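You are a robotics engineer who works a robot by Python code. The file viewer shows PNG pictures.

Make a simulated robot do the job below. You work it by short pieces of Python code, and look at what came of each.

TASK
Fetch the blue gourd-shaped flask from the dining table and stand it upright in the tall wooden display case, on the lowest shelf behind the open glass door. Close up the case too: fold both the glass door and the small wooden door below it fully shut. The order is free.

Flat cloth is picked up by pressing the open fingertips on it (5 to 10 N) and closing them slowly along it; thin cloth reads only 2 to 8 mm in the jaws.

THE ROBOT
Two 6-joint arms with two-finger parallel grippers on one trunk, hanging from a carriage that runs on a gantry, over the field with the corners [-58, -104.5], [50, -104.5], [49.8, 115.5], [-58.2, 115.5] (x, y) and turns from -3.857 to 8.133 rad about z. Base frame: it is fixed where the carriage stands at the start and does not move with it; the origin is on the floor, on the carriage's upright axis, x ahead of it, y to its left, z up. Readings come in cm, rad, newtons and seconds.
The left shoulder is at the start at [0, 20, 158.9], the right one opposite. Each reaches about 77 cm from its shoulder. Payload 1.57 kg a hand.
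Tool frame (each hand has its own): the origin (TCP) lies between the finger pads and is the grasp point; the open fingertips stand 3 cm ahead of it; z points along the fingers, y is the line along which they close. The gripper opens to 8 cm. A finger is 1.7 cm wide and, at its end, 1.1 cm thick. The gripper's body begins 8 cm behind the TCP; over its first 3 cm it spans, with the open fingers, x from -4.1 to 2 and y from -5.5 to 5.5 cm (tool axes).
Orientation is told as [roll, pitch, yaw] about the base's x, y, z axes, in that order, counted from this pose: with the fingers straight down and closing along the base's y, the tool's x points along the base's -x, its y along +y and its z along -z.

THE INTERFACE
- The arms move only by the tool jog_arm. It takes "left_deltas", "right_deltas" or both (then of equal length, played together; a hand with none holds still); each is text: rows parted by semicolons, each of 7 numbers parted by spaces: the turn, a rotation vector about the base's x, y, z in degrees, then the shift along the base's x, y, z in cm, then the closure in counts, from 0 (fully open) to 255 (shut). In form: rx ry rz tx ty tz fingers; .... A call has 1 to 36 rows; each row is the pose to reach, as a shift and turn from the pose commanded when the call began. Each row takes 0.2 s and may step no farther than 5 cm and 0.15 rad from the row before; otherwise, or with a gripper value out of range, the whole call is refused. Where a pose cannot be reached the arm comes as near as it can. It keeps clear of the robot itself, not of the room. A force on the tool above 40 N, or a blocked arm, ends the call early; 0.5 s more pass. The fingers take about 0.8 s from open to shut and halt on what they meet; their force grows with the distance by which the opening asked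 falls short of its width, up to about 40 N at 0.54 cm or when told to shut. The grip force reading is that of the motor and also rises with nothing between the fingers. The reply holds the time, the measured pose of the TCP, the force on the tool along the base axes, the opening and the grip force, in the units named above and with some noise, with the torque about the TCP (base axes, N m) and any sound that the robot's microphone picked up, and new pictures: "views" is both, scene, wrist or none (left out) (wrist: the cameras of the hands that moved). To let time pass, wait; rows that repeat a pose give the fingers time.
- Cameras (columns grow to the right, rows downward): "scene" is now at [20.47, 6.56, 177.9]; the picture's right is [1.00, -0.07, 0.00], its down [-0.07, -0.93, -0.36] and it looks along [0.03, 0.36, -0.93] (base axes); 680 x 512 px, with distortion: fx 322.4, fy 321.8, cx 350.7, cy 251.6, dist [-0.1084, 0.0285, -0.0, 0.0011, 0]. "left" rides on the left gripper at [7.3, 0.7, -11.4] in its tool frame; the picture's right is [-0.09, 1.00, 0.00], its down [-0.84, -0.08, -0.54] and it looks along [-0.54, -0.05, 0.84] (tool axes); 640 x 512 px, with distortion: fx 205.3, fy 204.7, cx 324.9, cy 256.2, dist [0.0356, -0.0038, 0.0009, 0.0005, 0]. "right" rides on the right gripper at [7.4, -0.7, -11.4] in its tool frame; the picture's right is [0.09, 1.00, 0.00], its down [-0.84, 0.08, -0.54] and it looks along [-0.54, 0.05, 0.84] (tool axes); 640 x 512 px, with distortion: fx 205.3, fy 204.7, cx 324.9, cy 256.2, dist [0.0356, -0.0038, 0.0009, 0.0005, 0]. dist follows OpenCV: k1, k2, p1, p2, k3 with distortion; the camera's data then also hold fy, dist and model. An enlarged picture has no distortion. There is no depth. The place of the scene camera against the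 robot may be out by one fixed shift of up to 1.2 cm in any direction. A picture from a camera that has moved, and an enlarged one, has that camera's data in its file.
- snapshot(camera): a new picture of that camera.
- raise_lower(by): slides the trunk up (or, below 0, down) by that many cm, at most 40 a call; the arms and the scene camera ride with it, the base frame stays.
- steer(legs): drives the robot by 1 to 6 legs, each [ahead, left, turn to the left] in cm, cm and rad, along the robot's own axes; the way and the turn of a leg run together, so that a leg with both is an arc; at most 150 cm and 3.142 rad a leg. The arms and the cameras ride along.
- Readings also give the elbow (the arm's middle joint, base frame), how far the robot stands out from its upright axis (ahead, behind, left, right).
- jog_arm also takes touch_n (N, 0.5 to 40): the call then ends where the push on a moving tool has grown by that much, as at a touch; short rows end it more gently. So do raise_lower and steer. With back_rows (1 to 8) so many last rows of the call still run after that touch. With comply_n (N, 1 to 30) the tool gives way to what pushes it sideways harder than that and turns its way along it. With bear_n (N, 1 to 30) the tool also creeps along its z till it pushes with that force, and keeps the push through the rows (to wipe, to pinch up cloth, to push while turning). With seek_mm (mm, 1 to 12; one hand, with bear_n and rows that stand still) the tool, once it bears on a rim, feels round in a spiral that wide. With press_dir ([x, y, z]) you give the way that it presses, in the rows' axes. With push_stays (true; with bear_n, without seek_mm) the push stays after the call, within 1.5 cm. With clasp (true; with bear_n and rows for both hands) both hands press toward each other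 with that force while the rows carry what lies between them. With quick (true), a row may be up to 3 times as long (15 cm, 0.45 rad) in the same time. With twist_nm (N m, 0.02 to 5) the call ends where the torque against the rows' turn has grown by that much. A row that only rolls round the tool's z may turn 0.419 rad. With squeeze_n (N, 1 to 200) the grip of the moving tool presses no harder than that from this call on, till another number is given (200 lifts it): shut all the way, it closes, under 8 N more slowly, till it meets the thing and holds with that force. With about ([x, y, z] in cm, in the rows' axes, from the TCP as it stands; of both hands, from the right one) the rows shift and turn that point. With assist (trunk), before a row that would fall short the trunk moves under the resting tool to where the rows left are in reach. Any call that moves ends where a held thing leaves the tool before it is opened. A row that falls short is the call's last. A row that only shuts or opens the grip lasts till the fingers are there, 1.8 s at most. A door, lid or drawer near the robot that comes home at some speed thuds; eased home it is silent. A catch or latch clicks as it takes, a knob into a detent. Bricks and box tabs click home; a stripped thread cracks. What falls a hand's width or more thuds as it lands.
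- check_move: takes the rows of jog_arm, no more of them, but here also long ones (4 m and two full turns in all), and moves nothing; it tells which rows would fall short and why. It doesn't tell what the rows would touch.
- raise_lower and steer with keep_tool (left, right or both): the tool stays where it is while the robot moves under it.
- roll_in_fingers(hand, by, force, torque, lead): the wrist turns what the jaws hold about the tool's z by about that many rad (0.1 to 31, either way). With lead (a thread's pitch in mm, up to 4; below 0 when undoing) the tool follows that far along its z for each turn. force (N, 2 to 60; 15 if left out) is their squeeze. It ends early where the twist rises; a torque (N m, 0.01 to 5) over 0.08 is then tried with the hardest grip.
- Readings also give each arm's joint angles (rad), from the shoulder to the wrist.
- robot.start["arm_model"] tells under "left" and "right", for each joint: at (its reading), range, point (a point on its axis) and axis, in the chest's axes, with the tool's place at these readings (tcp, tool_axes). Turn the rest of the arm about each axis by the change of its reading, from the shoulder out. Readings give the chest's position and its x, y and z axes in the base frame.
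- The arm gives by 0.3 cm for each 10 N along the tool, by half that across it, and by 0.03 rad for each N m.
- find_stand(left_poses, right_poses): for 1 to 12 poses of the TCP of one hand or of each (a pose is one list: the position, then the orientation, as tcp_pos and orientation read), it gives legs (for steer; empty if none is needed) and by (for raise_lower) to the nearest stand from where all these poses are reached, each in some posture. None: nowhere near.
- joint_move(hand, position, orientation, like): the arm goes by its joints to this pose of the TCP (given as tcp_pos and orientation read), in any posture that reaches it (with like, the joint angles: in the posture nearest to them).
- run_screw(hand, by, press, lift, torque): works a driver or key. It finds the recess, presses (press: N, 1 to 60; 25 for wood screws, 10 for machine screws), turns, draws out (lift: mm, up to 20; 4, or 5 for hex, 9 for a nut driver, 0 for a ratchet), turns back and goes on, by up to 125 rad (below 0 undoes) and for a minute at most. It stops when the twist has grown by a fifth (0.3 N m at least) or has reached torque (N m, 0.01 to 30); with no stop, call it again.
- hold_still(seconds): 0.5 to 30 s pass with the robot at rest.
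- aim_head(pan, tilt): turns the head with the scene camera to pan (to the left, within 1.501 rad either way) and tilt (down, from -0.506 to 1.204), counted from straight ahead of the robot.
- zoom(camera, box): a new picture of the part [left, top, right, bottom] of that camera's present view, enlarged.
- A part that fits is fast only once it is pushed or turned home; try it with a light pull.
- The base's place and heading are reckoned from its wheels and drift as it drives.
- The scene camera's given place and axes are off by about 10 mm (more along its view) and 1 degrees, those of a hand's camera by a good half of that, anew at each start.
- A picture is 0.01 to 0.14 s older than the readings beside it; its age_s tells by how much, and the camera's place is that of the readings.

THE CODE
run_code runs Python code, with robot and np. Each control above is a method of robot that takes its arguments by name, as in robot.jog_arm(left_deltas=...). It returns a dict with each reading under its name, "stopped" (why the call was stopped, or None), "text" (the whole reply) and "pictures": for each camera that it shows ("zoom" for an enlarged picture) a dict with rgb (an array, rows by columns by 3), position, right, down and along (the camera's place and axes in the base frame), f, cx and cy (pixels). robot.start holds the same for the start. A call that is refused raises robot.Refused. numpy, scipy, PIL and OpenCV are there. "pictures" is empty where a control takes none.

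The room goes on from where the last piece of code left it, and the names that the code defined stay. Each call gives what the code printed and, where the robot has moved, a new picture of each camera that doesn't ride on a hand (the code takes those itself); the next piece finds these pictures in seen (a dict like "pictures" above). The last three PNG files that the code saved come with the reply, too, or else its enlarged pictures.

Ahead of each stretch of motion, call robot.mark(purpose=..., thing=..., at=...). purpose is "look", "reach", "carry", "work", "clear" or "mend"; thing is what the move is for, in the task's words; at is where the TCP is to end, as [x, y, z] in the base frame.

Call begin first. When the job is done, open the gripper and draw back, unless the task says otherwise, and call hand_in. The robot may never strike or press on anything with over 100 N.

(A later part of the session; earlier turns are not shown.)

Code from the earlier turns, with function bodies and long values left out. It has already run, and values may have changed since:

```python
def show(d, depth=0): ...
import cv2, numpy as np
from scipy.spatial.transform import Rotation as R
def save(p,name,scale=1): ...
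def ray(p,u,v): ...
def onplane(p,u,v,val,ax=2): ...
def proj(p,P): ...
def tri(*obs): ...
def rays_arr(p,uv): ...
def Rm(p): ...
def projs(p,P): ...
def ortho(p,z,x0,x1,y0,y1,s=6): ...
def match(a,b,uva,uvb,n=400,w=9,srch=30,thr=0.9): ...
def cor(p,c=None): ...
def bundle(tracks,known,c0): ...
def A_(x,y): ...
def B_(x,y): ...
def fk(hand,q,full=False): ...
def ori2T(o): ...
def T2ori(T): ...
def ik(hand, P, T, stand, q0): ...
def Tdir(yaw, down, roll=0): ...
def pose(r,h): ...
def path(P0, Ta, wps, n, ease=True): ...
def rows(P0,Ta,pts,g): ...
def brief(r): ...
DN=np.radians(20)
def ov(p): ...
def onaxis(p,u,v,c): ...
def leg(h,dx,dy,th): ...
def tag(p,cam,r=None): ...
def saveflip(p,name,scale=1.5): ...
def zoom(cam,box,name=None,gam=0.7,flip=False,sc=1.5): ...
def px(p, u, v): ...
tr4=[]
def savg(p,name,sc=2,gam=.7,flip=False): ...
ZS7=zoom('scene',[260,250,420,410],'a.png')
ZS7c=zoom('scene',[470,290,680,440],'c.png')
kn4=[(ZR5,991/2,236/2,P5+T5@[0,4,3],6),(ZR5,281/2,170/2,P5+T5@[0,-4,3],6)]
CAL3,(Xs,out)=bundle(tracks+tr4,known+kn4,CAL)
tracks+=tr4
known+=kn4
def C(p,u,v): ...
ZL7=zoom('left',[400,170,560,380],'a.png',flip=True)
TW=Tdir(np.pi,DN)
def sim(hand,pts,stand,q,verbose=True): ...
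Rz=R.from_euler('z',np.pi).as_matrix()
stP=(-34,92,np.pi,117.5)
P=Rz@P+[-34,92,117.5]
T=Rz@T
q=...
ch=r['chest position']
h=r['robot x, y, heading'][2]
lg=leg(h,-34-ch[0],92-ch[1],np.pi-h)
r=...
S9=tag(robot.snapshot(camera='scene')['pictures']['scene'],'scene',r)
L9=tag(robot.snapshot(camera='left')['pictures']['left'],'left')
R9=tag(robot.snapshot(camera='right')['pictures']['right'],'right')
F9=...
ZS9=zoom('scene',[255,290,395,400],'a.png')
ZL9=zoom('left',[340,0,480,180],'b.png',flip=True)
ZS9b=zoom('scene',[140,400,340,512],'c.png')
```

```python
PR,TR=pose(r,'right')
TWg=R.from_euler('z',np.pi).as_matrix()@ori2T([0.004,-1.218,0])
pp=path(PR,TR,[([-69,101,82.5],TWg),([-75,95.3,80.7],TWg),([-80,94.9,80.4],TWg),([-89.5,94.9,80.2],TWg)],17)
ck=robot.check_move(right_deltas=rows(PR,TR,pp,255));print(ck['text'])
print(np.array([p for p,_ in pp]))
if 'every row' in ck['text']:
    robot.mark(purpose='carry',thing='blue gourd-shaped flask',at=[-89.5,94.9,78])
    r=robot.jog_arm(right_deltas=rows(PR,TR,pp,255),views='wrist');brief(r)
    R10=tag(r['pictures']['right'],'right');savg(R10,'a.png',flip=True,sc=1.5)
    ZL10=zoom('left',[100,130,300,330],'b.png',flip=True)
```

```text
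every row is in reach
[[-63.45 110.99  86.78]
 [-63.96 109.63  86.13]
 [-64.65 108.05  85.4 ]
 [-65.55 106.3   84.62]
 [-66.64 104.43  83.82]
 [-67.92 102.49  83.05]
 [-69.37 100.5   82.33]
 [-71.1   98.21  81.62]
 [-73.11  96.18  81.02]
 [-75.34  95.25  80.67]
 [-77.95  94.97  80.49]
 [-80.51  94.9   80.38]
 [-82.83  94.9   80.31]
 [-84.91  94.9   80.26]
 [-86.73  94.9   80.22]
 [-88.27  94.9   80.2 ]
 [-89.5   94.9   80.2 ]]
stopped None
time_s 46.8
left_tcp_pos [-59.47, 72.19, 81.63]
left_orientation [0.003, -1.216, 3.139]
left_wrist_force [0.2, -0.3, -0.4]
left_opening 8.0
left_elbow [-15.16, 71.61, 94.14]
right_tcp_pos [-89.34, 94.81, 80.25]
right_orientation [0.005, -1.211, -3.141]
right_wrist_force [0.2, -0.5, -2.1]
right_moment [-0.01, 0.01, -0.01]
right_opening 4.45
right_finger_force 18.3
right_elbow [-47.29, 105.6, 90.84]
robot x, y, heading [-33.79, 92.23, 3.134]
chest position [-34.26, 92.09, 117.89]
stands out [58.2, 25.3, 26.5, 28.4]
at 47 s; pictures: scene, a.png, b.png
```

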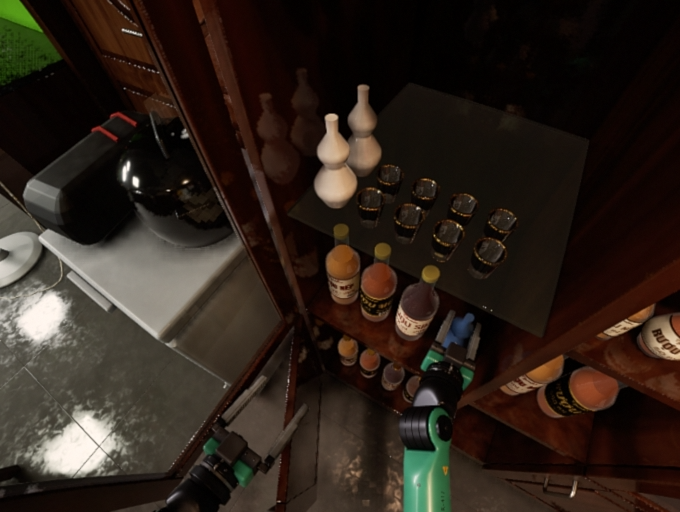

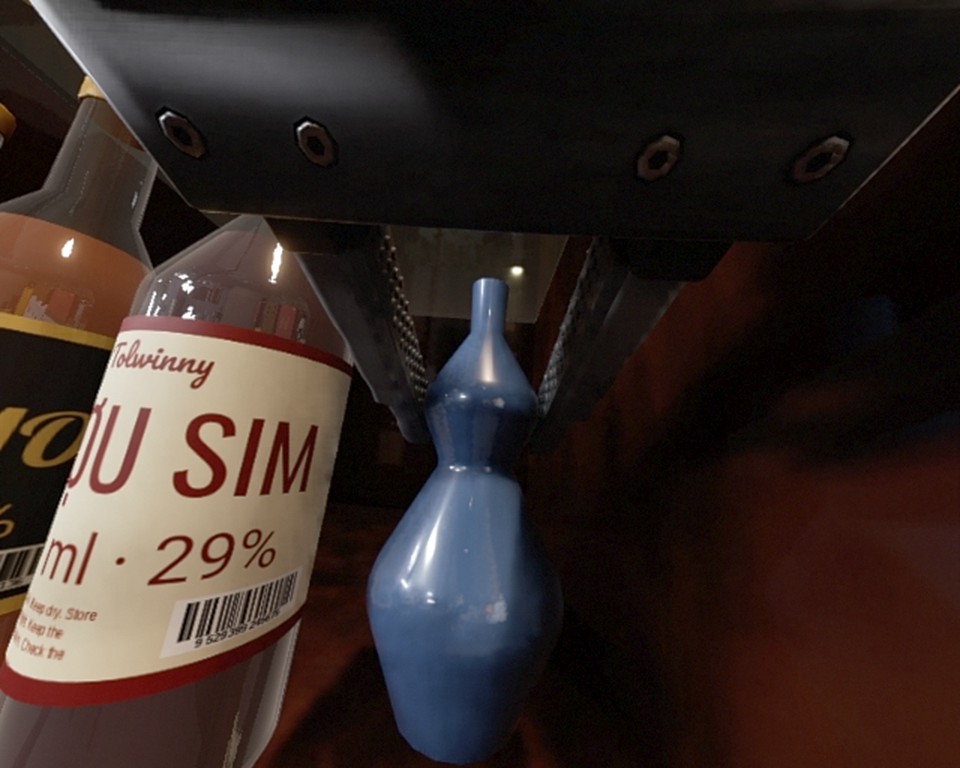

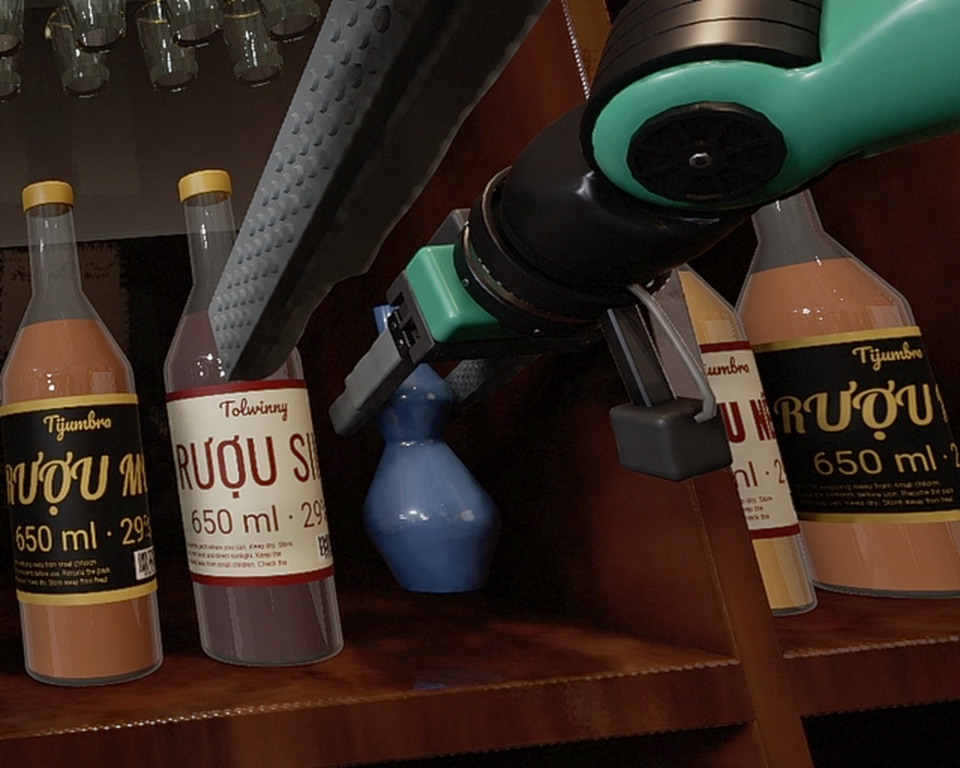

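```python
robot.mark(purpose='carry',thing='blue gourd-shaped flask',at=[-89.4,94.8,77.7])
zs=[.5,1.0,1.4,1.7,1.95,2.2,2.45,2.7,2.95,3.2,3.45,3.7]
r=robot.jog_arm(right_deltas='; '.join('0 0 0 0 0 %.2f 255'%-z for z in zs),touch_n=3,views='wrist');print(r['text'])
R11=tag(r['pictures']['right'],'right');savg(R11,'a.png',flip=True,sc=1.5)
ZL11=zoom('left',[170,130,300,260],'b.png',flip=True)
```

```text
time_s: 49.0
left_tcp_pos: [-59.5, 72.17, 81.65]
left_orientation: [0.001, -1.216, 3.139]
left_wrist_force: [0.0, 0.1, 0.2]
left_moment: [-0.01, -0.01, 0.0]
left_opening: 8.0
left_finger_force: 0.1
left_joint angles: [-0.033, -0.794, 0.0, 2.309, -0.112, -0.3, 0.119]
left_elbow: [-15.16, 71.61, 94.14]
right_tcp_pos: [-89.58, 94.81, 77.94]
right_orientation: [0.008, -1.213, 3.14]
right_wrist_force: [-0.4, -0.4, -0.1]
right_moment: [0.01, -0.01, 0.03]
right_opening: 4.45
right_finger_force: 18.3
right_joint angles: [-0.466, 0.41, 0.0, 1.07, -0.99, -0.518, 1.096]
right_elbow: [-47.83, 105.1, 91.4]
right joints allow a turn about the tool's z of: [1.92, -4.014]
trunk travel left (down, up): [-17.6, 46.0]
robot x, y, heading: [-33.79, 92.23, 3.134]
stands out: [58.4, 25.2, 26.5, 28.4]
chest position: [-34.29, 92.09, 117.89]
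chest axes: [[-1.0, 0.0017, 0.0], [-0.0017, -1.0, 0.0], [0.0, 0.0, 1.0]]
head pan, tilt: [0.552, 0.998]
stopped in row 9 (right hand): the force on the tool changed by as much as was asked; the commanded pose now lies on the row's line, as far along as the tool got
at 49 s; pictures: scene, a.png, b.png
```

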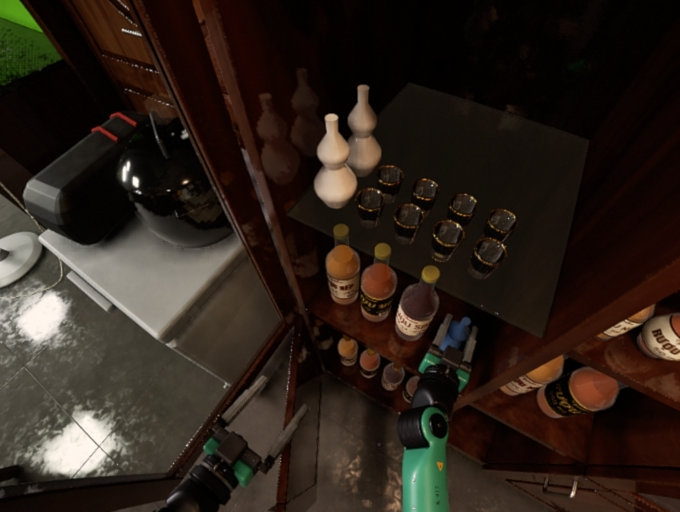

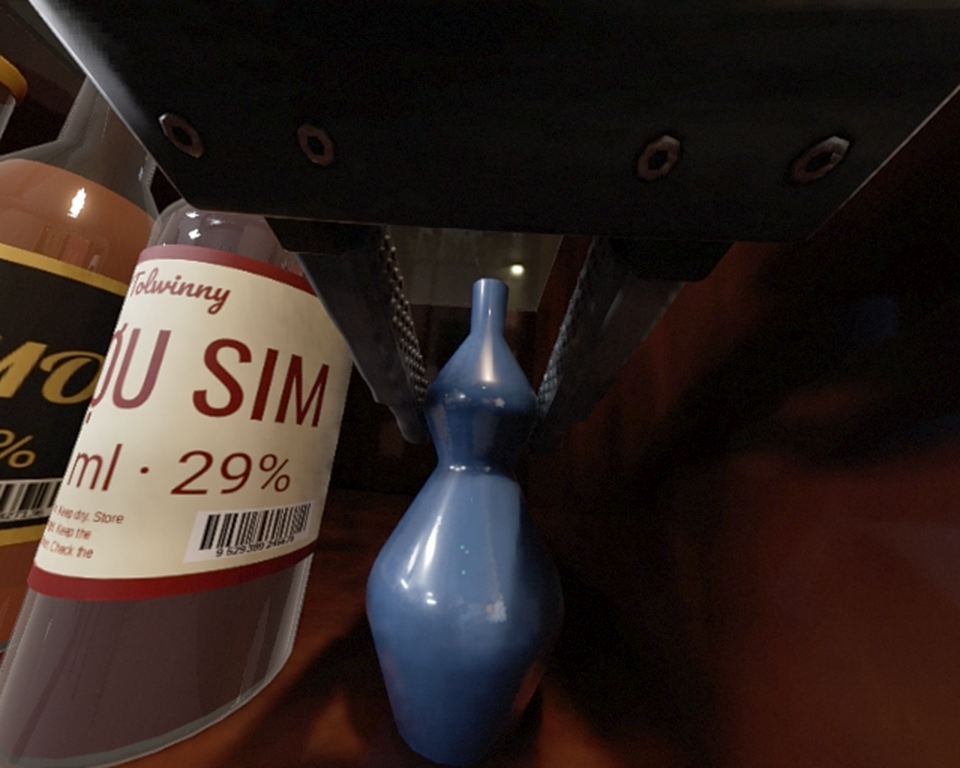

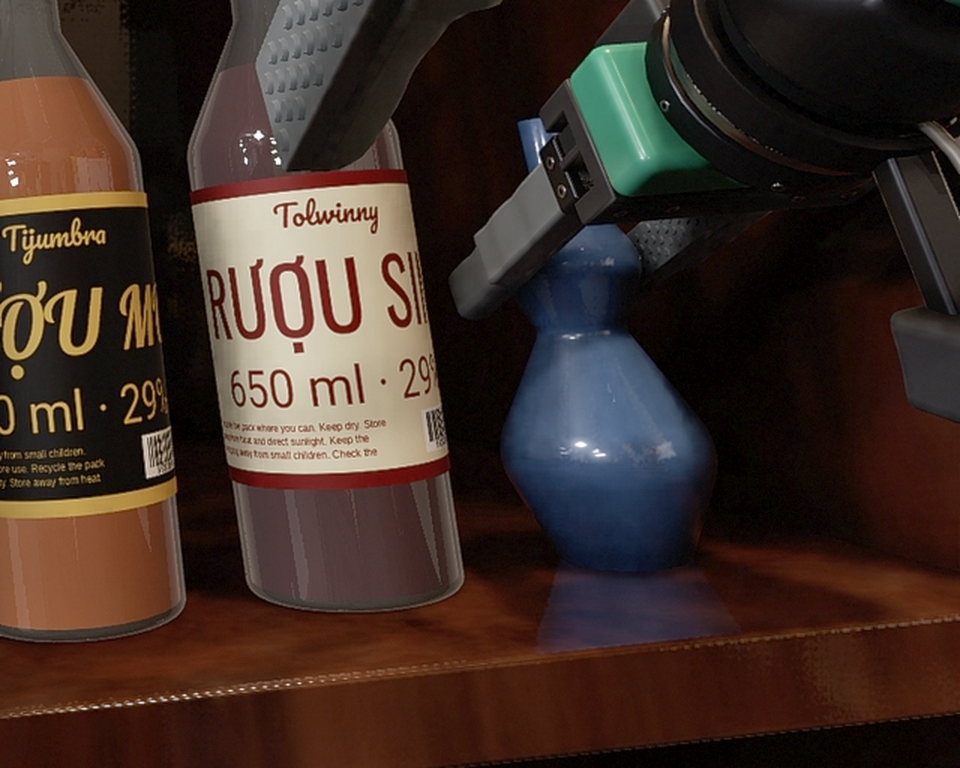

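```python
print('joint outer',tri(C(ZS9,302,305),C(ZL9,525,341)),'inner',tri(C(ZS9,350,305),C(ZL9,584,319)),'end',tri(C(ZS9,365,166),C(ZL9,545,259)))
print('glass rail/stile inner top',tri(C(ZS9,245,230),C(ZL9,492,127)))
for z in (66,):
    print('free joint',onplane(*C(ZS9b,704,637),z),onplane(*C(ZS9b,749,639),z),'glass bottom joint',onplane(*C(ZS9b,240,527),z+.4))
    print('hinge joint',onplane(*C(ZS9,302,305),z),onplane(*C(ZS9,350,305),z),onplane(*C(ZS9,365,166),z),'glass',onplane(*C(ZS9,277,274),z+.4))
print('glass handle',[onplane(*C(ZL7,u,v),-38.7,0) for u,v in ((470,198),(455,543),(415,370))])
print('glass edge',[onplane(*C(ZL7,u,v),-36.2,0) for u,v in ((467,640),(533,640))],onplane(*C(ZL7,598,640),-41.2,0))
def wrap(a): return (a+np.pi)%(2*np.pi)-np.pi
def aik(hand,P,T,stand,br=1):
    x,y,h,zc=stand;Rz=R.from_euler('z',h).as_matrix();sy=19.96 if hand=='left' else -19.96
    W=Rz.T@(np.array(P)-22.5*T[:,2]-[x,y,zc])-[0,sy,0];Tl=Rz.T@T
    az=np.arctan2(W[1],W[0]);rho=np.hypot(W[0],W[1]);D=np.hypot(rho,W[2]);l1,l2=30.47,23.75
    if D>l1+l2-.01 or D<l1-l2: return None
    e=np.arccos((D*D-l1*l1-l2*l2)/(2*l1*l2));al=np.arctan2(rho,-W[2])-np.arctan2(l2*np.sin(e),l1+l2*np.cos(e))
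    q2=al-.110;q4=e+.251;b=q2+q4
    u=np.array([np.cos(az),np.sin(az),0]);v=np.array([-np.sin(az),np.cos(az),0]);f=np.sin(b)*u+np.array([0,0,-np.cos(b)]);n=np.cross(f,v)
    t=Tl[:,2];q6=br*np.arccos(np.clip(t@f,-1,1));q5=np.arctan2(br*(t@v),br*(t@n))
    E=Rz@(np.array([0,sy,0])+l1*(np.sin(al)*u+[0,0,-np.cos(al)]))+[x,y,zc]
    return np.array([az if hand=='left' else -az,q2,q4,q5,q6]),D,rho,E
print(aik('left',*pose(r,'left'),(-34.29,92.09,3.14,117.89),-1),aik('right',*pose(r,'right'),(-34.29,92.09,3.14,117.89),-1))
```

```text
joint outer (array([-75.19,  62.09,  67.17]), [0.27, 0.27]) inner (array([-76.02,  63.51,  67.2 ]), [0.23, 0.23]) end (array([-80.47,  61.01,  67.28]), [0.27, 0.27])
glass rail/stile inner top (array([-75.22,  61.05,  72.7 ]), [0.44, 0.44])
free joint [-46.04  78.33  66.  ] [-46.9   79.87  66.  ] glass bottom joint [-39.21  60.24  66.4 ]
hinge joint [-75.38  61.41  66.  ] [-76.25  62.87  66.  ] [-80.78  60.27  66.  ] glass [-75.76  60.11  66.4 ]
glass handle [array([-38.7 ,  57.4 , 126.89]), array([-38.7 ,  57.68, 114.4 ]), array([-38.7 ,  56.08, 120.42])]
glass edge [array([-36.2 ,  59.51, 111.18]), array([-36.2 ,  61.27, 111.01])] [-41.2   61.18 110.92]
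(array([-0.  , -0.79,  2.3 , -0.  , -0.29]), np.float64(28.714796187168876), np.float64(4.079602734069238), array([-15.13,  72.09,  94.22])) (array([-0.46,  0.41,  1.06,  1.  , -0.51]), np.float64(49.93566845949665), np.float64(38.276019529003875), array([-47.87, 105.26,  91.49]))
at 49 s; pictures: none, as the robot has not moved
```

```python
import itertools,time
H=np.array([-79.7,59.5])
tipc=np.array([[x,y,3.] for x in(-.85,.85) for y in(-1.1,1.1)])
def pushpose(phi,rho,z,T,gap=0.,H=H):
    e=np.array([np.cos(phi),np.sin(phi),0]);n=np.array([np.sin(phi),-np.cos(phi),0])
    c=tipc@T.T;s=(c@n).min();tip=3*T[:,2]
    P=np.r_[H,0]+e*(rho-tip@e)+n*(gap-s);P[2]=z-tip[2];return P
def doorpath(phi0,rho,z,dn,y0,y1,n=5):
    out=[]
    for t in np.linspace(0,1,n):
        phi=np.radians(phi0+(90-phi0)*t);T=Tdir(np.radians(y0+(y1-y0)*t),np.radians(dn))
        out.append((pushpose(phi,rho,z,T,2.5 if t==0 else 0),T))
    return out
def aikv(P,T,ST):
    x,y,h,zc=ST.T;W=P-22.5*T[:,2];dx=W[0]-x;dy=W[1]-y;c,s=np.cos(h),np.sin(h)
    wx=c*dx+s*dy;wy=-s*dx+c*dy-19.96;wz=W[2]-zc
    az=np.arctan2(wy,wx);rho=np.hypot(wx,wy);D=np.hypot(rho,wz);l1,l2=30.47,23.75
    e=np.arccos(np.clip((D*D-l1*l1-l2*l2)/(2*l1*l2),-1,1));al=np.arctan2(rho,-wz)-np.arctan2(l2*np.sin(e),l1+l2*np.cos(e))
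    q2=al-.11;q4=e+.251;b=q2+q4;A=az+h;t=T[:,2]
    q6=np.arccos(np.clip(np.sin(b)*(np.cos(A)*t[0]+np.sin(A)*t[1])-np.cos(b)*t[2],-1,1))
    tv=-np.sin(A)*t[0]+np.cos(A)*t[1];tn=np.cos(b)*(np.cos(A)*t[0]+np.sin(A)*t[1])+np.sin(b)*t[2]
    E=np.c_[x-19.96*s+l1*np.sin(al)*np.cos(A),y+19.96*c+l1*np.sin(al)*np.sin(A),zc-l1*np.cos(al)]
    return az,q2,q4,q6,np.arctan2(tv,tn),D,rho,E
ST=np.array([(x,y,np.pi+h,z) for x in range(-34,0,3) for y in range(70,115,3) for h in(-.6,-.4,-.2,0,.2,.4) for z in (102,105,108,111,114,118)],float)
hd=ST[:,:2]+20*np.c_[np.cos(ST[:,2]),np.sin(ST[:,2])];ls=ST[:,:2]+20*np.c_[-np.sin(ST[:,2]),np.cos(ST[:,2])]
ST=ST[(np.linalg.norm(hd-H,axis=1)>59)&(np.linalg.norm(ls-H,axis=1)>55)];print(len(ST))
def score(pts):
    m=np.full(len(ST),9.);mp=m.copy();mn=m.copy()
    for P,T in pts:
        az,q2,q4,q6,q5,D,rho,E=aikv(P,T,ST)
        chair=np.maximum(np.maximum(11-E[:,0],E[:,1]-81),E[:,2]-98)-6
        m=np.min([m,1.8675-abs(az),q2+1.15,2.565-q4,(53.5-D)/15,(rho-8)/15,chair/20,q6-.15],axis=0)
        mp=np.min([mp,2-q6,2.86-abs(q5)],axis=0);mn=np.min([mn,.96-q6,abs(q5)-.28],axis=0)
    return np.minimum(m,mp),np.minimum(m,mn)
def best(cfgs):
    sc=np.array([score(doorpath(*c)) for c in cfgs]);return sc.max(0),sc.argmax(0)
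cg=[(0,41,z,dn,y0,y1) for z in(80,90,100) for dn in(0,15,30) for y0 in(160,175) for y1 in(150,165,180)]
cl=[(30,rho,63,dn,y0,y1) for rho in(28,33,37) for dn in(30,40,50) for y0 in(165,180) for y1 in(150,165,180)]
sg,ig=best(cg);sl,il=best(cl)
for bg,bl in((0,0),(1,1),(0,1),(1,0)):
    tot=np.minimum(sg[bg],sl[bl]);print('branches',bg,bl)
    for i in np.argsort(-tot)[:5]: print(ST[i],round(sg[bg][i],2),cg[ig[bg][i]],round(sl[bl][i],2),cl[il[bl][i]])
```

```text
2496
branches 0 0
[-19.   112.     3.34 102.  ] 0.2 (0, 41, 80, 0, 175, 150) 0.21 (30, 33, 63, 30, 165, 165)
[-22.   112.     3.34 105.  ] 0.18 (0, 41, 80, 0, 175, 150) 0.26 (30, 33, 63, 30, 165, 165)
[-16.   112.     3.14 102.  ] 0.18 (0, 41, 80, 0, 175, 150) 0.23 (30, 33, 63, 30, 165, 165)
[-22.   109.     3.34 105.  ] 0.17 (0, 41, 80, 0, 175, 150) 0.24 (30, 28, 63, 30, 165, 165)
[-16.   109.     3.14 105.  ] 0.22 (0, 41, 80, 0, 175, 150) 0.17 (30, 33, 63, 30, 165, 165)
branches 1 1
[ -1.    82.     2.74 102.  ] -0.32 (0, 41, 80, 0, 175, 150) -0.33 (30, 28, 63, 30, 165, 165)
[ -4.    85.     2.94 102.  ] -0.32 (0, 41, 80, 0, 175, 150) -0.34 (30, 28, 63, 30, 165, 165)
[ -4.    76.     2.74 102.  ] -0.35 (0, 41, 80, 0, 175, 150) -0.28 (30, 28, 63, 30, 165, 150)
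[ -7.    88.     3.14 102.  ] -0.32 (0, 41, 80, 0, 175, 150) -0.35 (30, 28, 63, 30, 165, 165)
[ -1.    73.     2.54 102.  ] -0.36 (0, 41, 80, 0, 175, 150) -0.28 (30, 28, 63, 30, 165, 150)
branches 0 1
[-10.    97.     2.94 102.  ] 0.12 (0, 41, 80, 0, 160, 150) 0.11 (30, 33, 63, 30, 180, 165)
[-16.   100.     3.14 105.  ] 0.08 (0, 41, 80, 0, 175, 150) 0.12 (30, 33, 63, 30, 180, 165)
[-10.   100.     2.94 102.  ] 0.12 (0, 41, 80, 0, 160, 150) 0.07 (30, 37, 63, 30, 180, 165)
[-16.   103.     3.14 108.  ] 0.16 (0, 41, 80, 0, 175, 150) 0.07 (30, 28, 63, 30, 180, 180)
[-16.   100.     3.14 102.  ] 0.08 (0, 41, 80, 0, 160, 150) 0.07 (30, 37, 63, 30, 180, 150)
branches 1 0
[ -1.    82.     2.74 102.  ] -0.32 (0, 41, 80, 0, 175, 150) -0.33 (30, 28, 63, 30, 165, 165)
[ -4.    85.     2.94 102.  ] -0.32 (0, 41, 80, 0, 175, 150) -0.34 (30, 28, 63, 30, 165, 165)
[ -4.    76.     2.74 102.  ] -0.35 (0, 41, 80, 0, 175, 150) -0.28 (30, 28, 63, 30, 165, 150)
[ -7.    88.     3.14 102.  ] -0.32 (0, 41, 80, 0, 175, 150) -0.35 (30, 28, 63, 30, 165, 165)
[ -1.    73.     2.54 102.  ] -0.36 (0, 41, 80, 0, 175, 150) -0.28 (30, 28, 63, 30, 165, 150)
at 49 s; pictures: none, as the robot has not moved
```

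```python
PR,TR=pose(r,'right')
pp=path(PR,TR,[([-82,94.8,80],TR),([-74,95.8,82],TR),([-64,108,87],TR)],13)
rr='0 0 0 0 0 0 40; 0 0 0 0 0 0 40; '+rows(PR,TR,pp,40)
ll='; '.join('0 0 0 0 0 0 %d'%g for g in [0]*9+[42,85,128,170,212,255])
ck=robot.check_move(right_deltas=rr);print(ck['text'])
robot.mark(purpose='clear',thing='blue gourd-shaped flask',at=[-64,108,87])
r=robot.jog_arm(right_deltas='0 0 0 0 0 0 40',views='wrist');print(r['stopped'],r['right_opening'],r['right_wrist_force'])
savg(r['pictures']['right'],'a.png',flip=True,sc=1.5)
if r['right_opening']>6.2 and 'every row' in ck['text']:
    ll='; '.join('0 0 0 0 0 0 %d'%g for g in [0]*6+[42,85,128,170,212,255,255])
    r=robot.jog_arm(right_deltas=rows(PR,TR,pp,40),left_deltas=ll,views='none');brief(r)
    ZL12=zoom('left',[150,120,300,270],'b.png',flip=True)
    ZS12=zoom('scene',[380,260,530,400],'c.png')
```

```text
right hand would fall short: row 11 (row 11: joint 5 at its end (1 is at the shoulder); short by 2.9 cm and 0.017 rad; another posture of the arm reaches the last pose; with assist the robot looks for a place from which the rows are in reach)
None 6.76 [0.8, -0.3, 0.0]
at 50 s; pictures: scene, a.png
```

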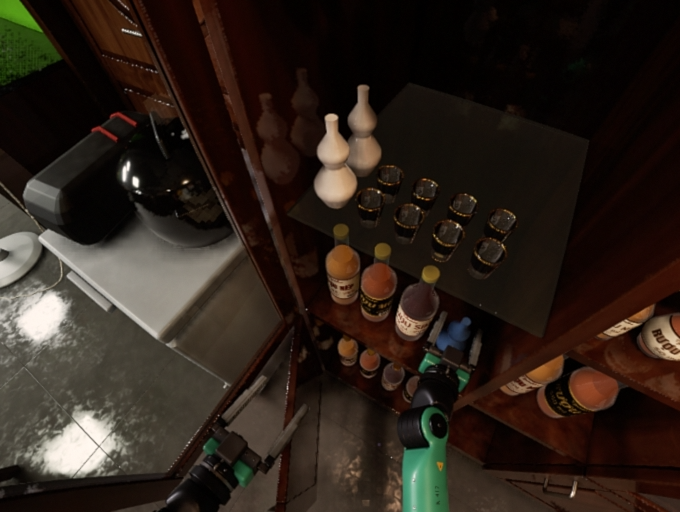

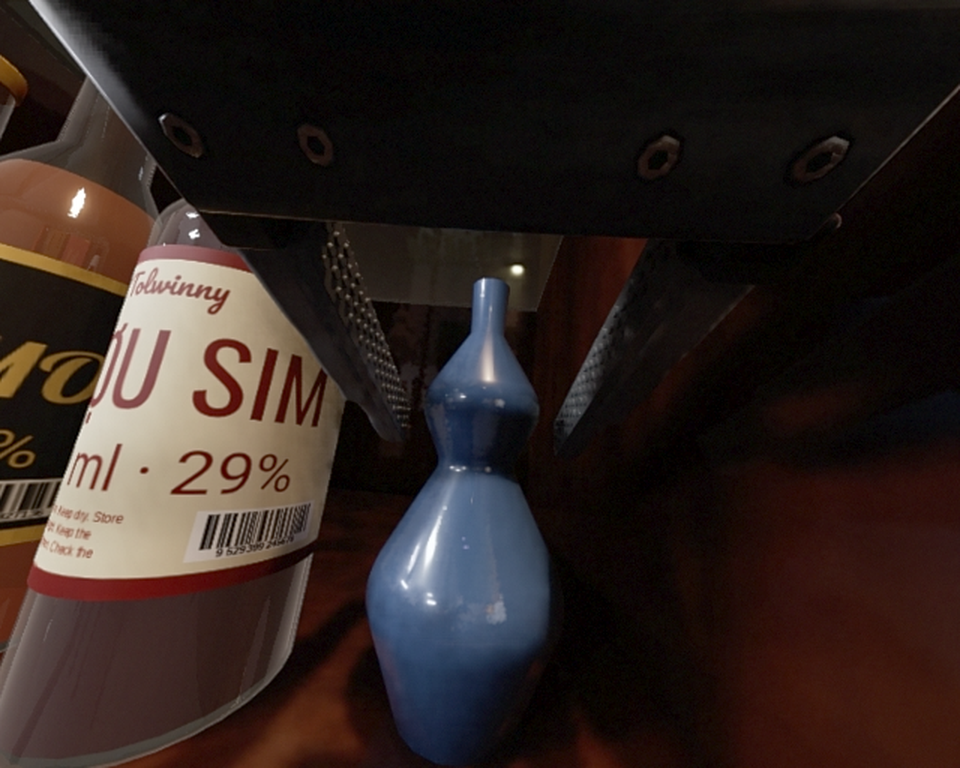

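```python
PR,TR=pose(r,'right')
pp=path(PR,TR,[([-82,94.8,79.3],TR),([-75,96.5,80.8],Tdir(np.pi,np.radians(17))),([-68.5,103,83.5],Tdir(np.pi-.03,np.radians(14))),([-63,111,87],Tdir(np.pi,np.radians(12)))],14)
ll='; '.join('0 0 0 0 0 0 %d'%g for g in [0]*6+[42,85,128,170,212,255,255,255])
ck=robot.check_move(right_deltas=rows(PR,TR,pp,40));print(ck['text'])
if 'every row' in ck['text']:
    robot.mark(purpose='clear',thing='blue gourd-shaped flask',at=[-63,111,87])
    r=robot.jog_arm(right_deltas=rows(PR,TR,pp,40),left_deltas=ll,views='none');brief(r)
    ZL12=zoom('left',[150,120,300,270],'b.png',flip=True)
    ZS12=zoom('scene',[380,260,530,400],'c.png')
```

```text
every row is in reach
stopped None
time_s 52.9
left_tcp_pos [-59.52, 72.14, 81.62]
left_orientation [-0.001, -1.213, 3.141]
left_wrist_force [-0.1, -0.5, -0.2]
left_opening 0.03
left_elbow [-15.14, 71.84, 94.13]
right_tcp_pos [-62.88, 111.02, 86.99]
right_orientation [0.007, -1.363, 3.131]
right_wrist_force [-0.3, 0.2, 0.0]
right_moment [-0.01, 0.0, -0.02]
right_opening 6.76
right_finger_force 0.1
right_elbow [-17.46, 114.79, 92.69]
robot x, y, heading [-33.79, 92.23, 3.134]
chest position [-34.29, 92.08, 117.89]
stands out [31.9, 25.1, 26.3, 27.7]
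at 53 s; pictures: scene, b.png, c.png
```

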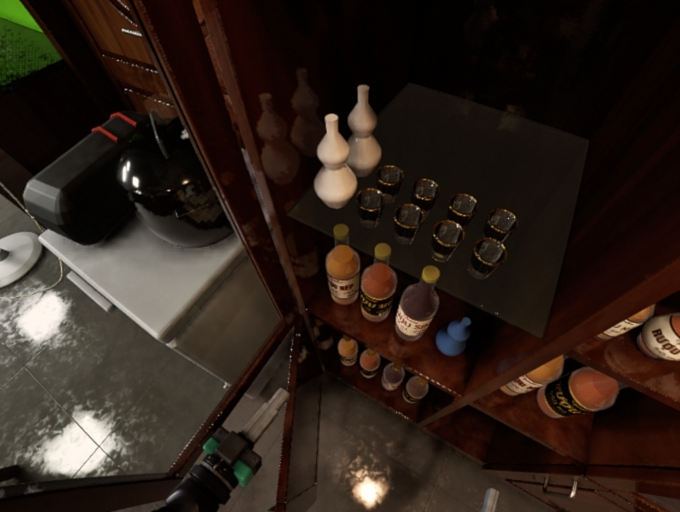

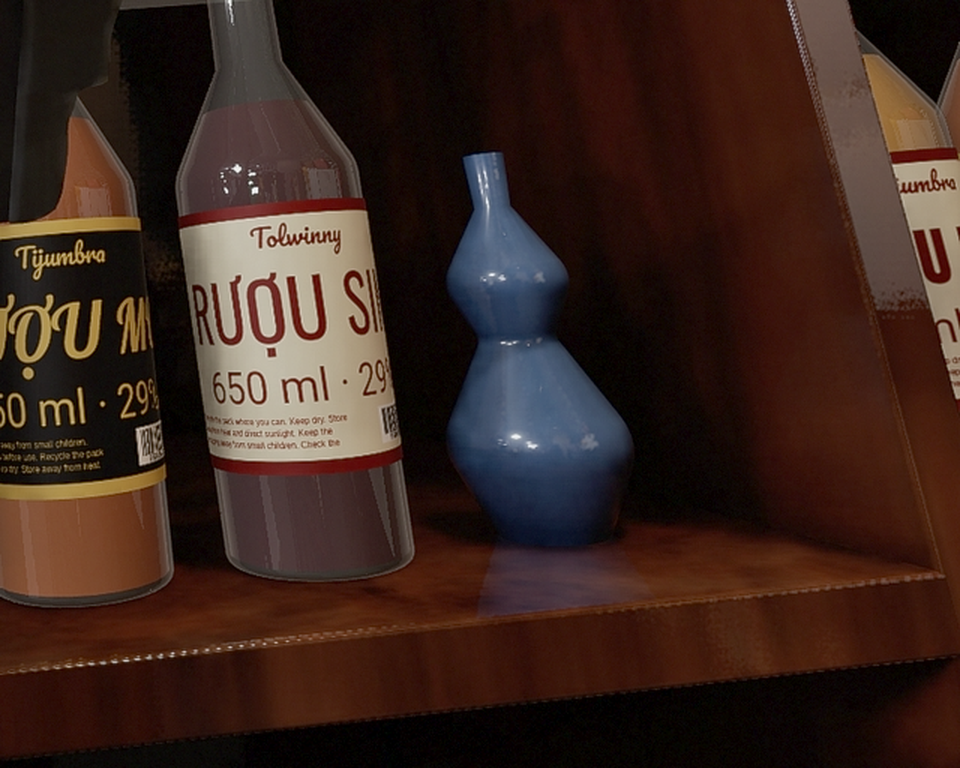

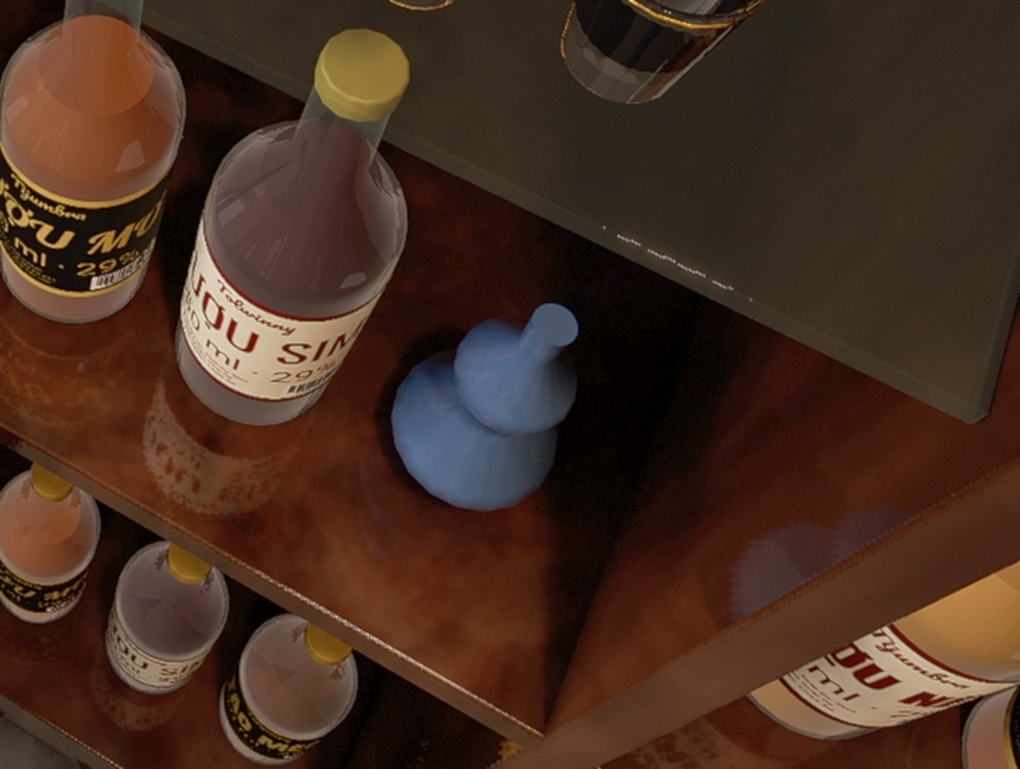

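```python
def boxpts(xr,yr,zr,n=4): return np.array(list(itertools.product(np.linspace(*xr,n),np.linspace(*yr,n),np.linspace(*zr,n))))
HP={'fing':(boxpts((-1.,1.),(-1.3,1.3),(-8,-1)),0),'tip':(boxpts((-.85,.85),(-1.1,1.1),(-1,3)),0),'body':(boxpts((-4.1,2),(-4.7,4.7),(-14,-8),5),0),'cam':(boxpts((3,10),(-2.3,3),(-16,-10)),0),
    'motor':(np.array([[0,0,z] for z in(-15,-17,-19)]),3.7),'wrist':(np.array([[0,0,-22.5]]),5.2)}
def dbox(Q,lo,hi):
    d=np.maximum(np.maximum(np.array(lo)-Q,Q-np.array(hi)),0);return np.linalg.norm(d,axis=1)
def ddoor(Q,phi,glass):
    e=np.array([np.cos(phi),np.sin(phi)]);n=np.array([np.sin(phi),-np.cos(phi)]);L=np.c_[(Q[:,:2]-H)@e,(Q[:,:2]-H)@n,Q[:,2]]
    z,hz=((67.4,200),(114,127.5)) if glass else ((8,67.1),(46.5,60))
    return np.minimum(dbox(L,[0,-1.8,z[0]],[43.6,0,z[1]]),dbox(L,[40.2,0,hz[0]],[41.8,4,hz[1]]))
def clear(P,T,pts,pl,pg,skip=()):
    parts={k:(v@T.T+P,rad) for k,(v,rad) in HP.items() if k not in skip}
    parts['fore']=(np.linspace(pts[3],pts[5],7),5);parts['upper']=(np.linspace(pts[1],pts[3],8),6)
    out={}
    for nm,f in dict(low=lambda Q:ddoor(Q,pl,0),glass=lambda Q:ddoor(Q,pg,1),chair=lambda Q:dbox(Q,[11,-25,0],[45,82,99]),case=lambda Q:dbox(Q,[-120,55,0],[-81.5,176,200]),fridge=lambda Q:dbox(Q,[-120,-10,0],[-54,39,115])).items():
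        out[nm]=min((round(float(f(Q).min()-rad),1),k) for k,(Q,rad) in parts.items())
    return out
def fkw(hand,q,stand):
    P,T,pts=fk(hand,q,True);Rz=R.from_euler('z',stand[2]).as_matrix();c=np.array([stand[0],stand[1],stand[3]])
    return Rz@P+c,Rz@T,pts@Rz.T+c
def simc(pts,stand,q,pls,pgs,skip=()):
    for (P,T),pl,pg in zip(pts,np.broadcast_to(pls,len(pts)),np.broadcast_to(pgs,len(pts))):
        q,e,p=ik('left',P,T,stand,q);c=clear(P,T,p,pl,pg,skip)
        print(P.round(1),q[[0,1,3,4,5,6]],round(e,2),{k:v for k,v in c.items() if v[0]<12})
    return q
stD=(-20,110,np.pi+.17,104);stD0=stD[:3]+(117.9,)
PH0=np.radians(29.9);TLo=Tdir(np.radians(165),np.radians(30))
preL=pushpose(PH0,33,63.5,TLo,3)
q0=np.array(r['left_joint angles'])
a=aik('left',preL,TLo,stD,1);print(a)
qb,e,p=ik('left',preL,TLo,stD,[a[0][0],a[0][1],0,a[0][2],-a[0][3],a[0][4],a[0][3]]);print(qb,e)
for t in np.linspace(0,1,9):
    P,T,p=fkw('left',q0+(qb-q0)*t,stD0);print(P,T[:,2],{k:v for k,v in clear(P,T,p,PH0,0).items() if v[0]<15})
print('lowering');
for dz in (10,5,0):
    P,T,p=fkw('left',qb,stD[:3]+(104+dz,));print(P,clear(P,T,p,PH0,0))
phis=np.radians(np.linspace(29.9,90,7))
q=simc([(pushpose(f,33,63.5,TLo),TLo) for f in phis],stD,qb,phis,0,('tip','fing'))
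```

```text
(array([ 0.96, -0.03,  1.85, -2.12,  1.55]), np.float64(38.10159036964115), np.float64(26.10878566107454), array([-17.69,  88.06,  73.63]))
[-0.07 -0.54  0.    2.12  2.86  0.49 -3.  ] 18.686994512991863
[-41.39  86.14  81.8 ] [-0.92 -0.16 -0.35] {'low': (13.0, 'tip'), 'chair': (8.3, 'upper')}
[-43.19  87.71  83.96] [-0.97 -0.08 -0.23] {'chair': (8.6, 'upper')}
[-44.5   87.71  86.25] [-0.99 -0.08 -0.12] {'low': (14.2, 'cam'), 'chair': (8.9, 'upper')}
[-45.35  86.38  87.82] [-0.99 -0.14 -0.03] {'low': (13.7, 'cam'), 'chair': (9.3, 'upper')}
[-45.86  84.32  88.06] [-0.97 -0.22 -0.01] {'low': (13.2, 'cam'), 'chair': (9.7, 'upper')}
[-46.17  82.36  86.75] [-0.95 -0.31 -0.05] {'low': (12.4, 'cam'), 'chair': (10.2, 'upper')}
[-46.44  81.32  84.09] [-0.92 -0.35 -0.16] {'low': (11.4, 'cam'), 'chair': (10.7, 'upper')}
[-46.76  81.84  80.66] [-0.9  -0.33 -0.3 ] {'low': (10.9, 'cam'), 'chair': (11.3, 'upper')}
[-47.12  84.25  77.33] [-0.87 -0.22 -0.44] {'low': (8.8, 'tip'), 'chair': (11.9, 'upper')}
lowering
[-47.12  84.25  73.43] {'low': (5.3, 'tip'), 'glass': (20.0, 'body'), 'chair': (11.9, 'upper'), 'case': (31.2, 'tip'), 'fridge': (43.7, 'tip')}
[-47.12  84.25  68.43] {'low': (2.0, 'fing'), 'glass': (20.0, 'body'), 'chair': (11.9, 'upper'), 'case': (31.2, 'tip'), 'fridge': (43.7, 'tip')}
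[-47.12  84.25  63.43] {'low': (1.1, 'fing'), 'glass': (20.1, 'body'), 'chair': (11.9, 'upper'), 'case': (31.2, 'tip'), 'fridge': (43.7, 'tip')}
[-48.   74.3  65. ] [-0.11 -0.51  2.12  2.86  0.51 -3.  ] 16.94 {'low': (4.9, 'body'), 'glass': (5.1, 'body')}
[-51.3  79.3  65. ] [-0.19 -0.43  2.08  2.86  0.55 -3.  ] 13.89 {'low': (6.3, 'body'), 'glass': (8.2, 'wrist')}
[-55.3  83.5  65. ] [-0.25 -0.31  2.    2.86  0.6  -3.  ] 11.61 {'low': (7.6, 'body')}
[-60.1  87.   65. ] [-0.3  -0.14  1.86  2.86  0.63 -2.98] 10.08 {'low': (8.5, 'body')}
[-65.4  89.7  65. ] [-0.32  0.05  1.65  2.86  0.61 -2.97] 9.13 {'low': (9.3, 'body')}
[-70.9  91.2  65. ] [-0.31  0.26  1.37  2.86  0.53 -2.96] 8.55 {'low': (9.3, 'body')}
[-76.5  91.8  65. ] [-0.28  0.54  0.88  2.86  0.32 -2.95] 7.97 {'low': (8.5, 'body'), 'case': (8.5, 'body')}
at 53 s; pictures: none, as the robot has not moved
```

```python
def ikb(hand,P,T,stand,br):
    a=aik(hand,P,T,stand,br)
    if a is None: return None
    j=a[0];q=np.array([j[0],j[1],0,j[2],-j[3],j[4],0]);_,T1,_=fkw(hand,q,stand);q[6]=.1;_,T2,_=fkw(hand,q,stand)
    s=R.from_matrix(T1.T@T2).as_rotvec()[2]/.1;q[6]=R.from_matrix(T1.T@T).as_rotvec()[2]/s
    return q
phis=np.radians(np.linspace(29.9,90,5))
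for f in phis: print('low',ikb('left',pushpose(f,33,63.5,TLo),TLo,stD,1),ikb('left',pushpose(f,33,63.5,TLo),TLo,stD,-1))
for P,T in doorpath(0,41,82,0,175,155): print('glass',P,ikb('left',P,T,stD,1))
print(r['left_joint angles'])
```

```text
low [ 0.86 -0.08  0.    1.91  2.15  1.47  1.37] [ 0.86 -0.08  0.    1.91 -0.99 -1.47 -0.58]
low [ 0.49 -0.15  0.    1.97  2.3   1.18  2.17] [ 0.49 -0.15  0.    1.97 -0.84 -1.18 -0.15]
low [ 0.16 -0.03  0.    1.85  2.52  0.96 -2.7 ] [ 0.16 -0.03  0.    1.85 -0.63 -0.96  0.07]
low [-0.03  0.2   0.    1.56  2.65  0.82 -2.83] [-0.03  0.2   0.    1.56 -0.49 -0.82  0.13]
low [-0.08  0.51  0.    1.08  2.62  0.64 -2.77] [-0.08  0.51  0.    1.08 -0.52 -0.64  0.25]
glass [-35.71  55.64  82.  ] [ 1.49  0.35  0.    1.58  1.51  1.74 -0.43]
glass [-38.51  73.81  82.  ] [ 1.41 -0.17  0.    2.24  1.48  1.74 -0.48]
glass [-47.42  87.33  82.  ] [ 0.6  -0.45  0.    2.45  1.81  1.09 -1.19]
glass [-61.15  96.33  82.  ] [-0.1  -0.07  0.    2.14  2.39  0.65 -2.32]
glass [-76.52  99.23  82.  ] [-0.15  0.45  0.    1.43  2.13  0.54 -2.02]
[-0.009, -0.794, 0.0, 2.309, -0.024, -0.3, 0.028]
at 53 s; pictures: none, as the robot has not moved
```

```python
def ikb(hand,P,T,stand,br):
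    a=aik(hand,P,T,stand,br)
    if a is None: return None
    j=a[0];q=np.array([j[0],j[1],0,j[2],j[3] if hand=='left' else -j[3],j[4],0]);_,T1,_=fkw(hand,q,stand);q[6]=.1;_,T2,_=fkw(hand,q,stand)
    s=R.from_matrix(T1.T@T2).as_rotvec()[2]/.1;q[6]=R.from_matrix(T1.T@T).as_rotvec()[2]/s
    return q
for f in phis: print('low',ikb('left',pushpose(f,33,63.5,TLo),TLo,stD,1),ikb('left',pushpose(f,33,63.5,TLo),TLo,stD,-1))
for P,T in doorpath(0,41,82,0,175,155): print('glass',P,ikb('left',P,T,stD,1))
qb=ikb('left',preL,TLo,stD,1);print(qb,fkw('left',qb,stD)[0],preL)
for t in np.linspace(0,1,9):
    P,T,p=fkw('left',q0+(qb-q0)*t,stD0);print(P,T[:,2],{k:v for k,v in clear(P,T,p,PH0,0).items() if v[0]<15})
print('lowering');
for dz in (10,5,0):
    P,T,p=fkw('left',qb,stD[:3]+(104+dz,));print(P,clear(P,T,p,PH0,0))
phis=np.radians(np.linspace(29.9,90,7))
q=simc([(pushpose(f,33,63.5,TLo),TLo) for f in phis],stD,qb,phis,0,('tip','fing'))
```

```text
low [ 0.86 -0.08  0.    1.91 -2.15  1.47  1.93] [ 0.86 -0.08  0.    1.91  0.99 -1.47 -1.21]
low [ 0.49 -0.15  0.    1.97 -2.3   1.18  2.15] [ 0.49 -0.15  0.    1.97  0.84 -1.18 -0.99]
low [ 0.16 -0.03  0.    1.85 -2.52  0.96  2.43] [ 0.16 -0.03  0.    1.85  0.63 -0.96 -0.72]
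low [-0.03  0.2   0.    1.56 -2.65  0.82  2.58] [-0.03  0.2   0.    1.56  0.49 -0.82 -0.56]
low [-0.08  0.51  0.    1.08 -2.62  0.64  2.53] [-0.08  0.51  0.    1.08  0.52 -0.64 -0.61]
glass [-35.71  55.64  82.  ] [ 1.49  0.35  0.    1.58 -1.51  1.74  1.94]
glass [-38.51  73.81  82.  ] [ 1.41 -0.17  0.    2.24 -1.48  1.74  2.08]
glass [-47.42  87.33  82.  ] [ 0.6  -0.45  0.    2.45 -1.81  1.09  2.06]
glass [-61.15  96.33  82.  ] [-0.1  -0.07  0.    2.14 -2.39  0.65  2.5 ]
glass [-76.52  99.23  82.  ] [-0.15  0.45  0.    1.43 -2.13  0.54  2.2 ]
[ 0.96 -0.03  0.    1.85 -2.12  1.55  1.88] [-46.54  71.75  65.  ] [-46.55  71.74  65.  ]
[-41.39  86.14  81.8 ] [-0.92 -0.16 -0.35] {'low': (13.0, 'tip'), 'chair': (8.3, 'upper')}
[-44.3   81.84  86.92] [-0.95 -0.3  -0.08] {'low': (13.8, 'cam'), 'chair': (11.3, 'upper')}
[-46.14  79.77  91.76] [-0.94 -0.31  0.16] {'low': (13.7, 'cam'), 'chair': (14.1, 'upper')}
[-47.68  79.54  95.01] [-0.92 -0.21  0.32] {'low': (14.3, 'cam')}
[-49.31  80.11  95.8 ] [-0.93 -0.06  0.36] {'low': (14.0, 'cam'), 'glass': (13.8, 'cam')}
[-50.83  80.23  93.89] [-0.96  0.09  0.26] {'low': (13.7, 'cam'), 'glass': (11.6, 'cam')}
[-51.49  78.92  89.73] [-0.98  0.2   0.06] {'low': (12.6, 'cam'), 'glass': (8.7, 'cam')}
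[-50.31  75.92  84.3 ] [-0.95  0.24 -0.22] {'low': (12.7, 'cam'), 'glass': (5.7, 'cam')}
[-46.54  71.75  78.9 ] [-0.84  0.22 -0.5 ] {'low': (10.2, 'tip'), 'glass': (2.7, 'body')}
lowering
[-46.54  71.75  75.  ] {'low': (6.7, 'tip'), 'glass': (2.7, 'body'), 'chair': (23.1, 'upper'), 'case': (31.8, 'tip'), 'fridge': (29.1, 'body')}
[-46.54  71.75  70.  ] {'low': (3.6, 'tip'), 'glass': (2.7, 'body'), 'chair': (23.0, 'upper'), 'case': (31.8, 'tip'), 'fridge': (29.1, 'body')}
[-46.54  71.75  65.  ] {'low': (3.0, 'tip'), 'glass': (2.7, 'body'), 'chair': (22.9, 'upper'), 'case': (31.8, 'tip'), 'fridge': (29.1, 'body')}
[-48.   74.3  65. ] [ 0.86 -0.08  1.91 -2.15  1.47  1.93] 0.0 {'low': (4.9, 'body'), 'glass': (5.1, 'body')}
[-51.3  79.3  65. ] [ 0.62 -0.14  1.97 -2.24  1.28  2.07] 0.0 {'low': (6.3, 'body'), 'glass': (8.2, 'wrist')}
[-55.3  83.5  65. ] [ 0.37 -0.13  1.95 -2.37  1.1   2.25] 0.0 {'low': (7.6, 'body')}
[-60.1  87.   65. ] [ 0.16 -0.03  1.85 -2.52  0.96  2.43] 0.0 {'low': (8.5, 'body')}
[-65.4  89.7  65. ] [ 0.02  0.12  1.68 -2.62  0.86  2.55] 0.0 {'low': (9.3, 'body')}
[-70.9  91.2  65. ] [-0.05  0.29  1.43 -2.66  0.77  2.59] 0.0 {'low': (9.3, 'body')}
[-76.5  91.8  65. ] [-0.08  0.51  1.08 -2.62  0.64  2.53] 0.0 {'low': (8.5, 'body'), 'case': (8.5, 'body')}
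at 53 s; pictures: none, as the robot has not moved
```

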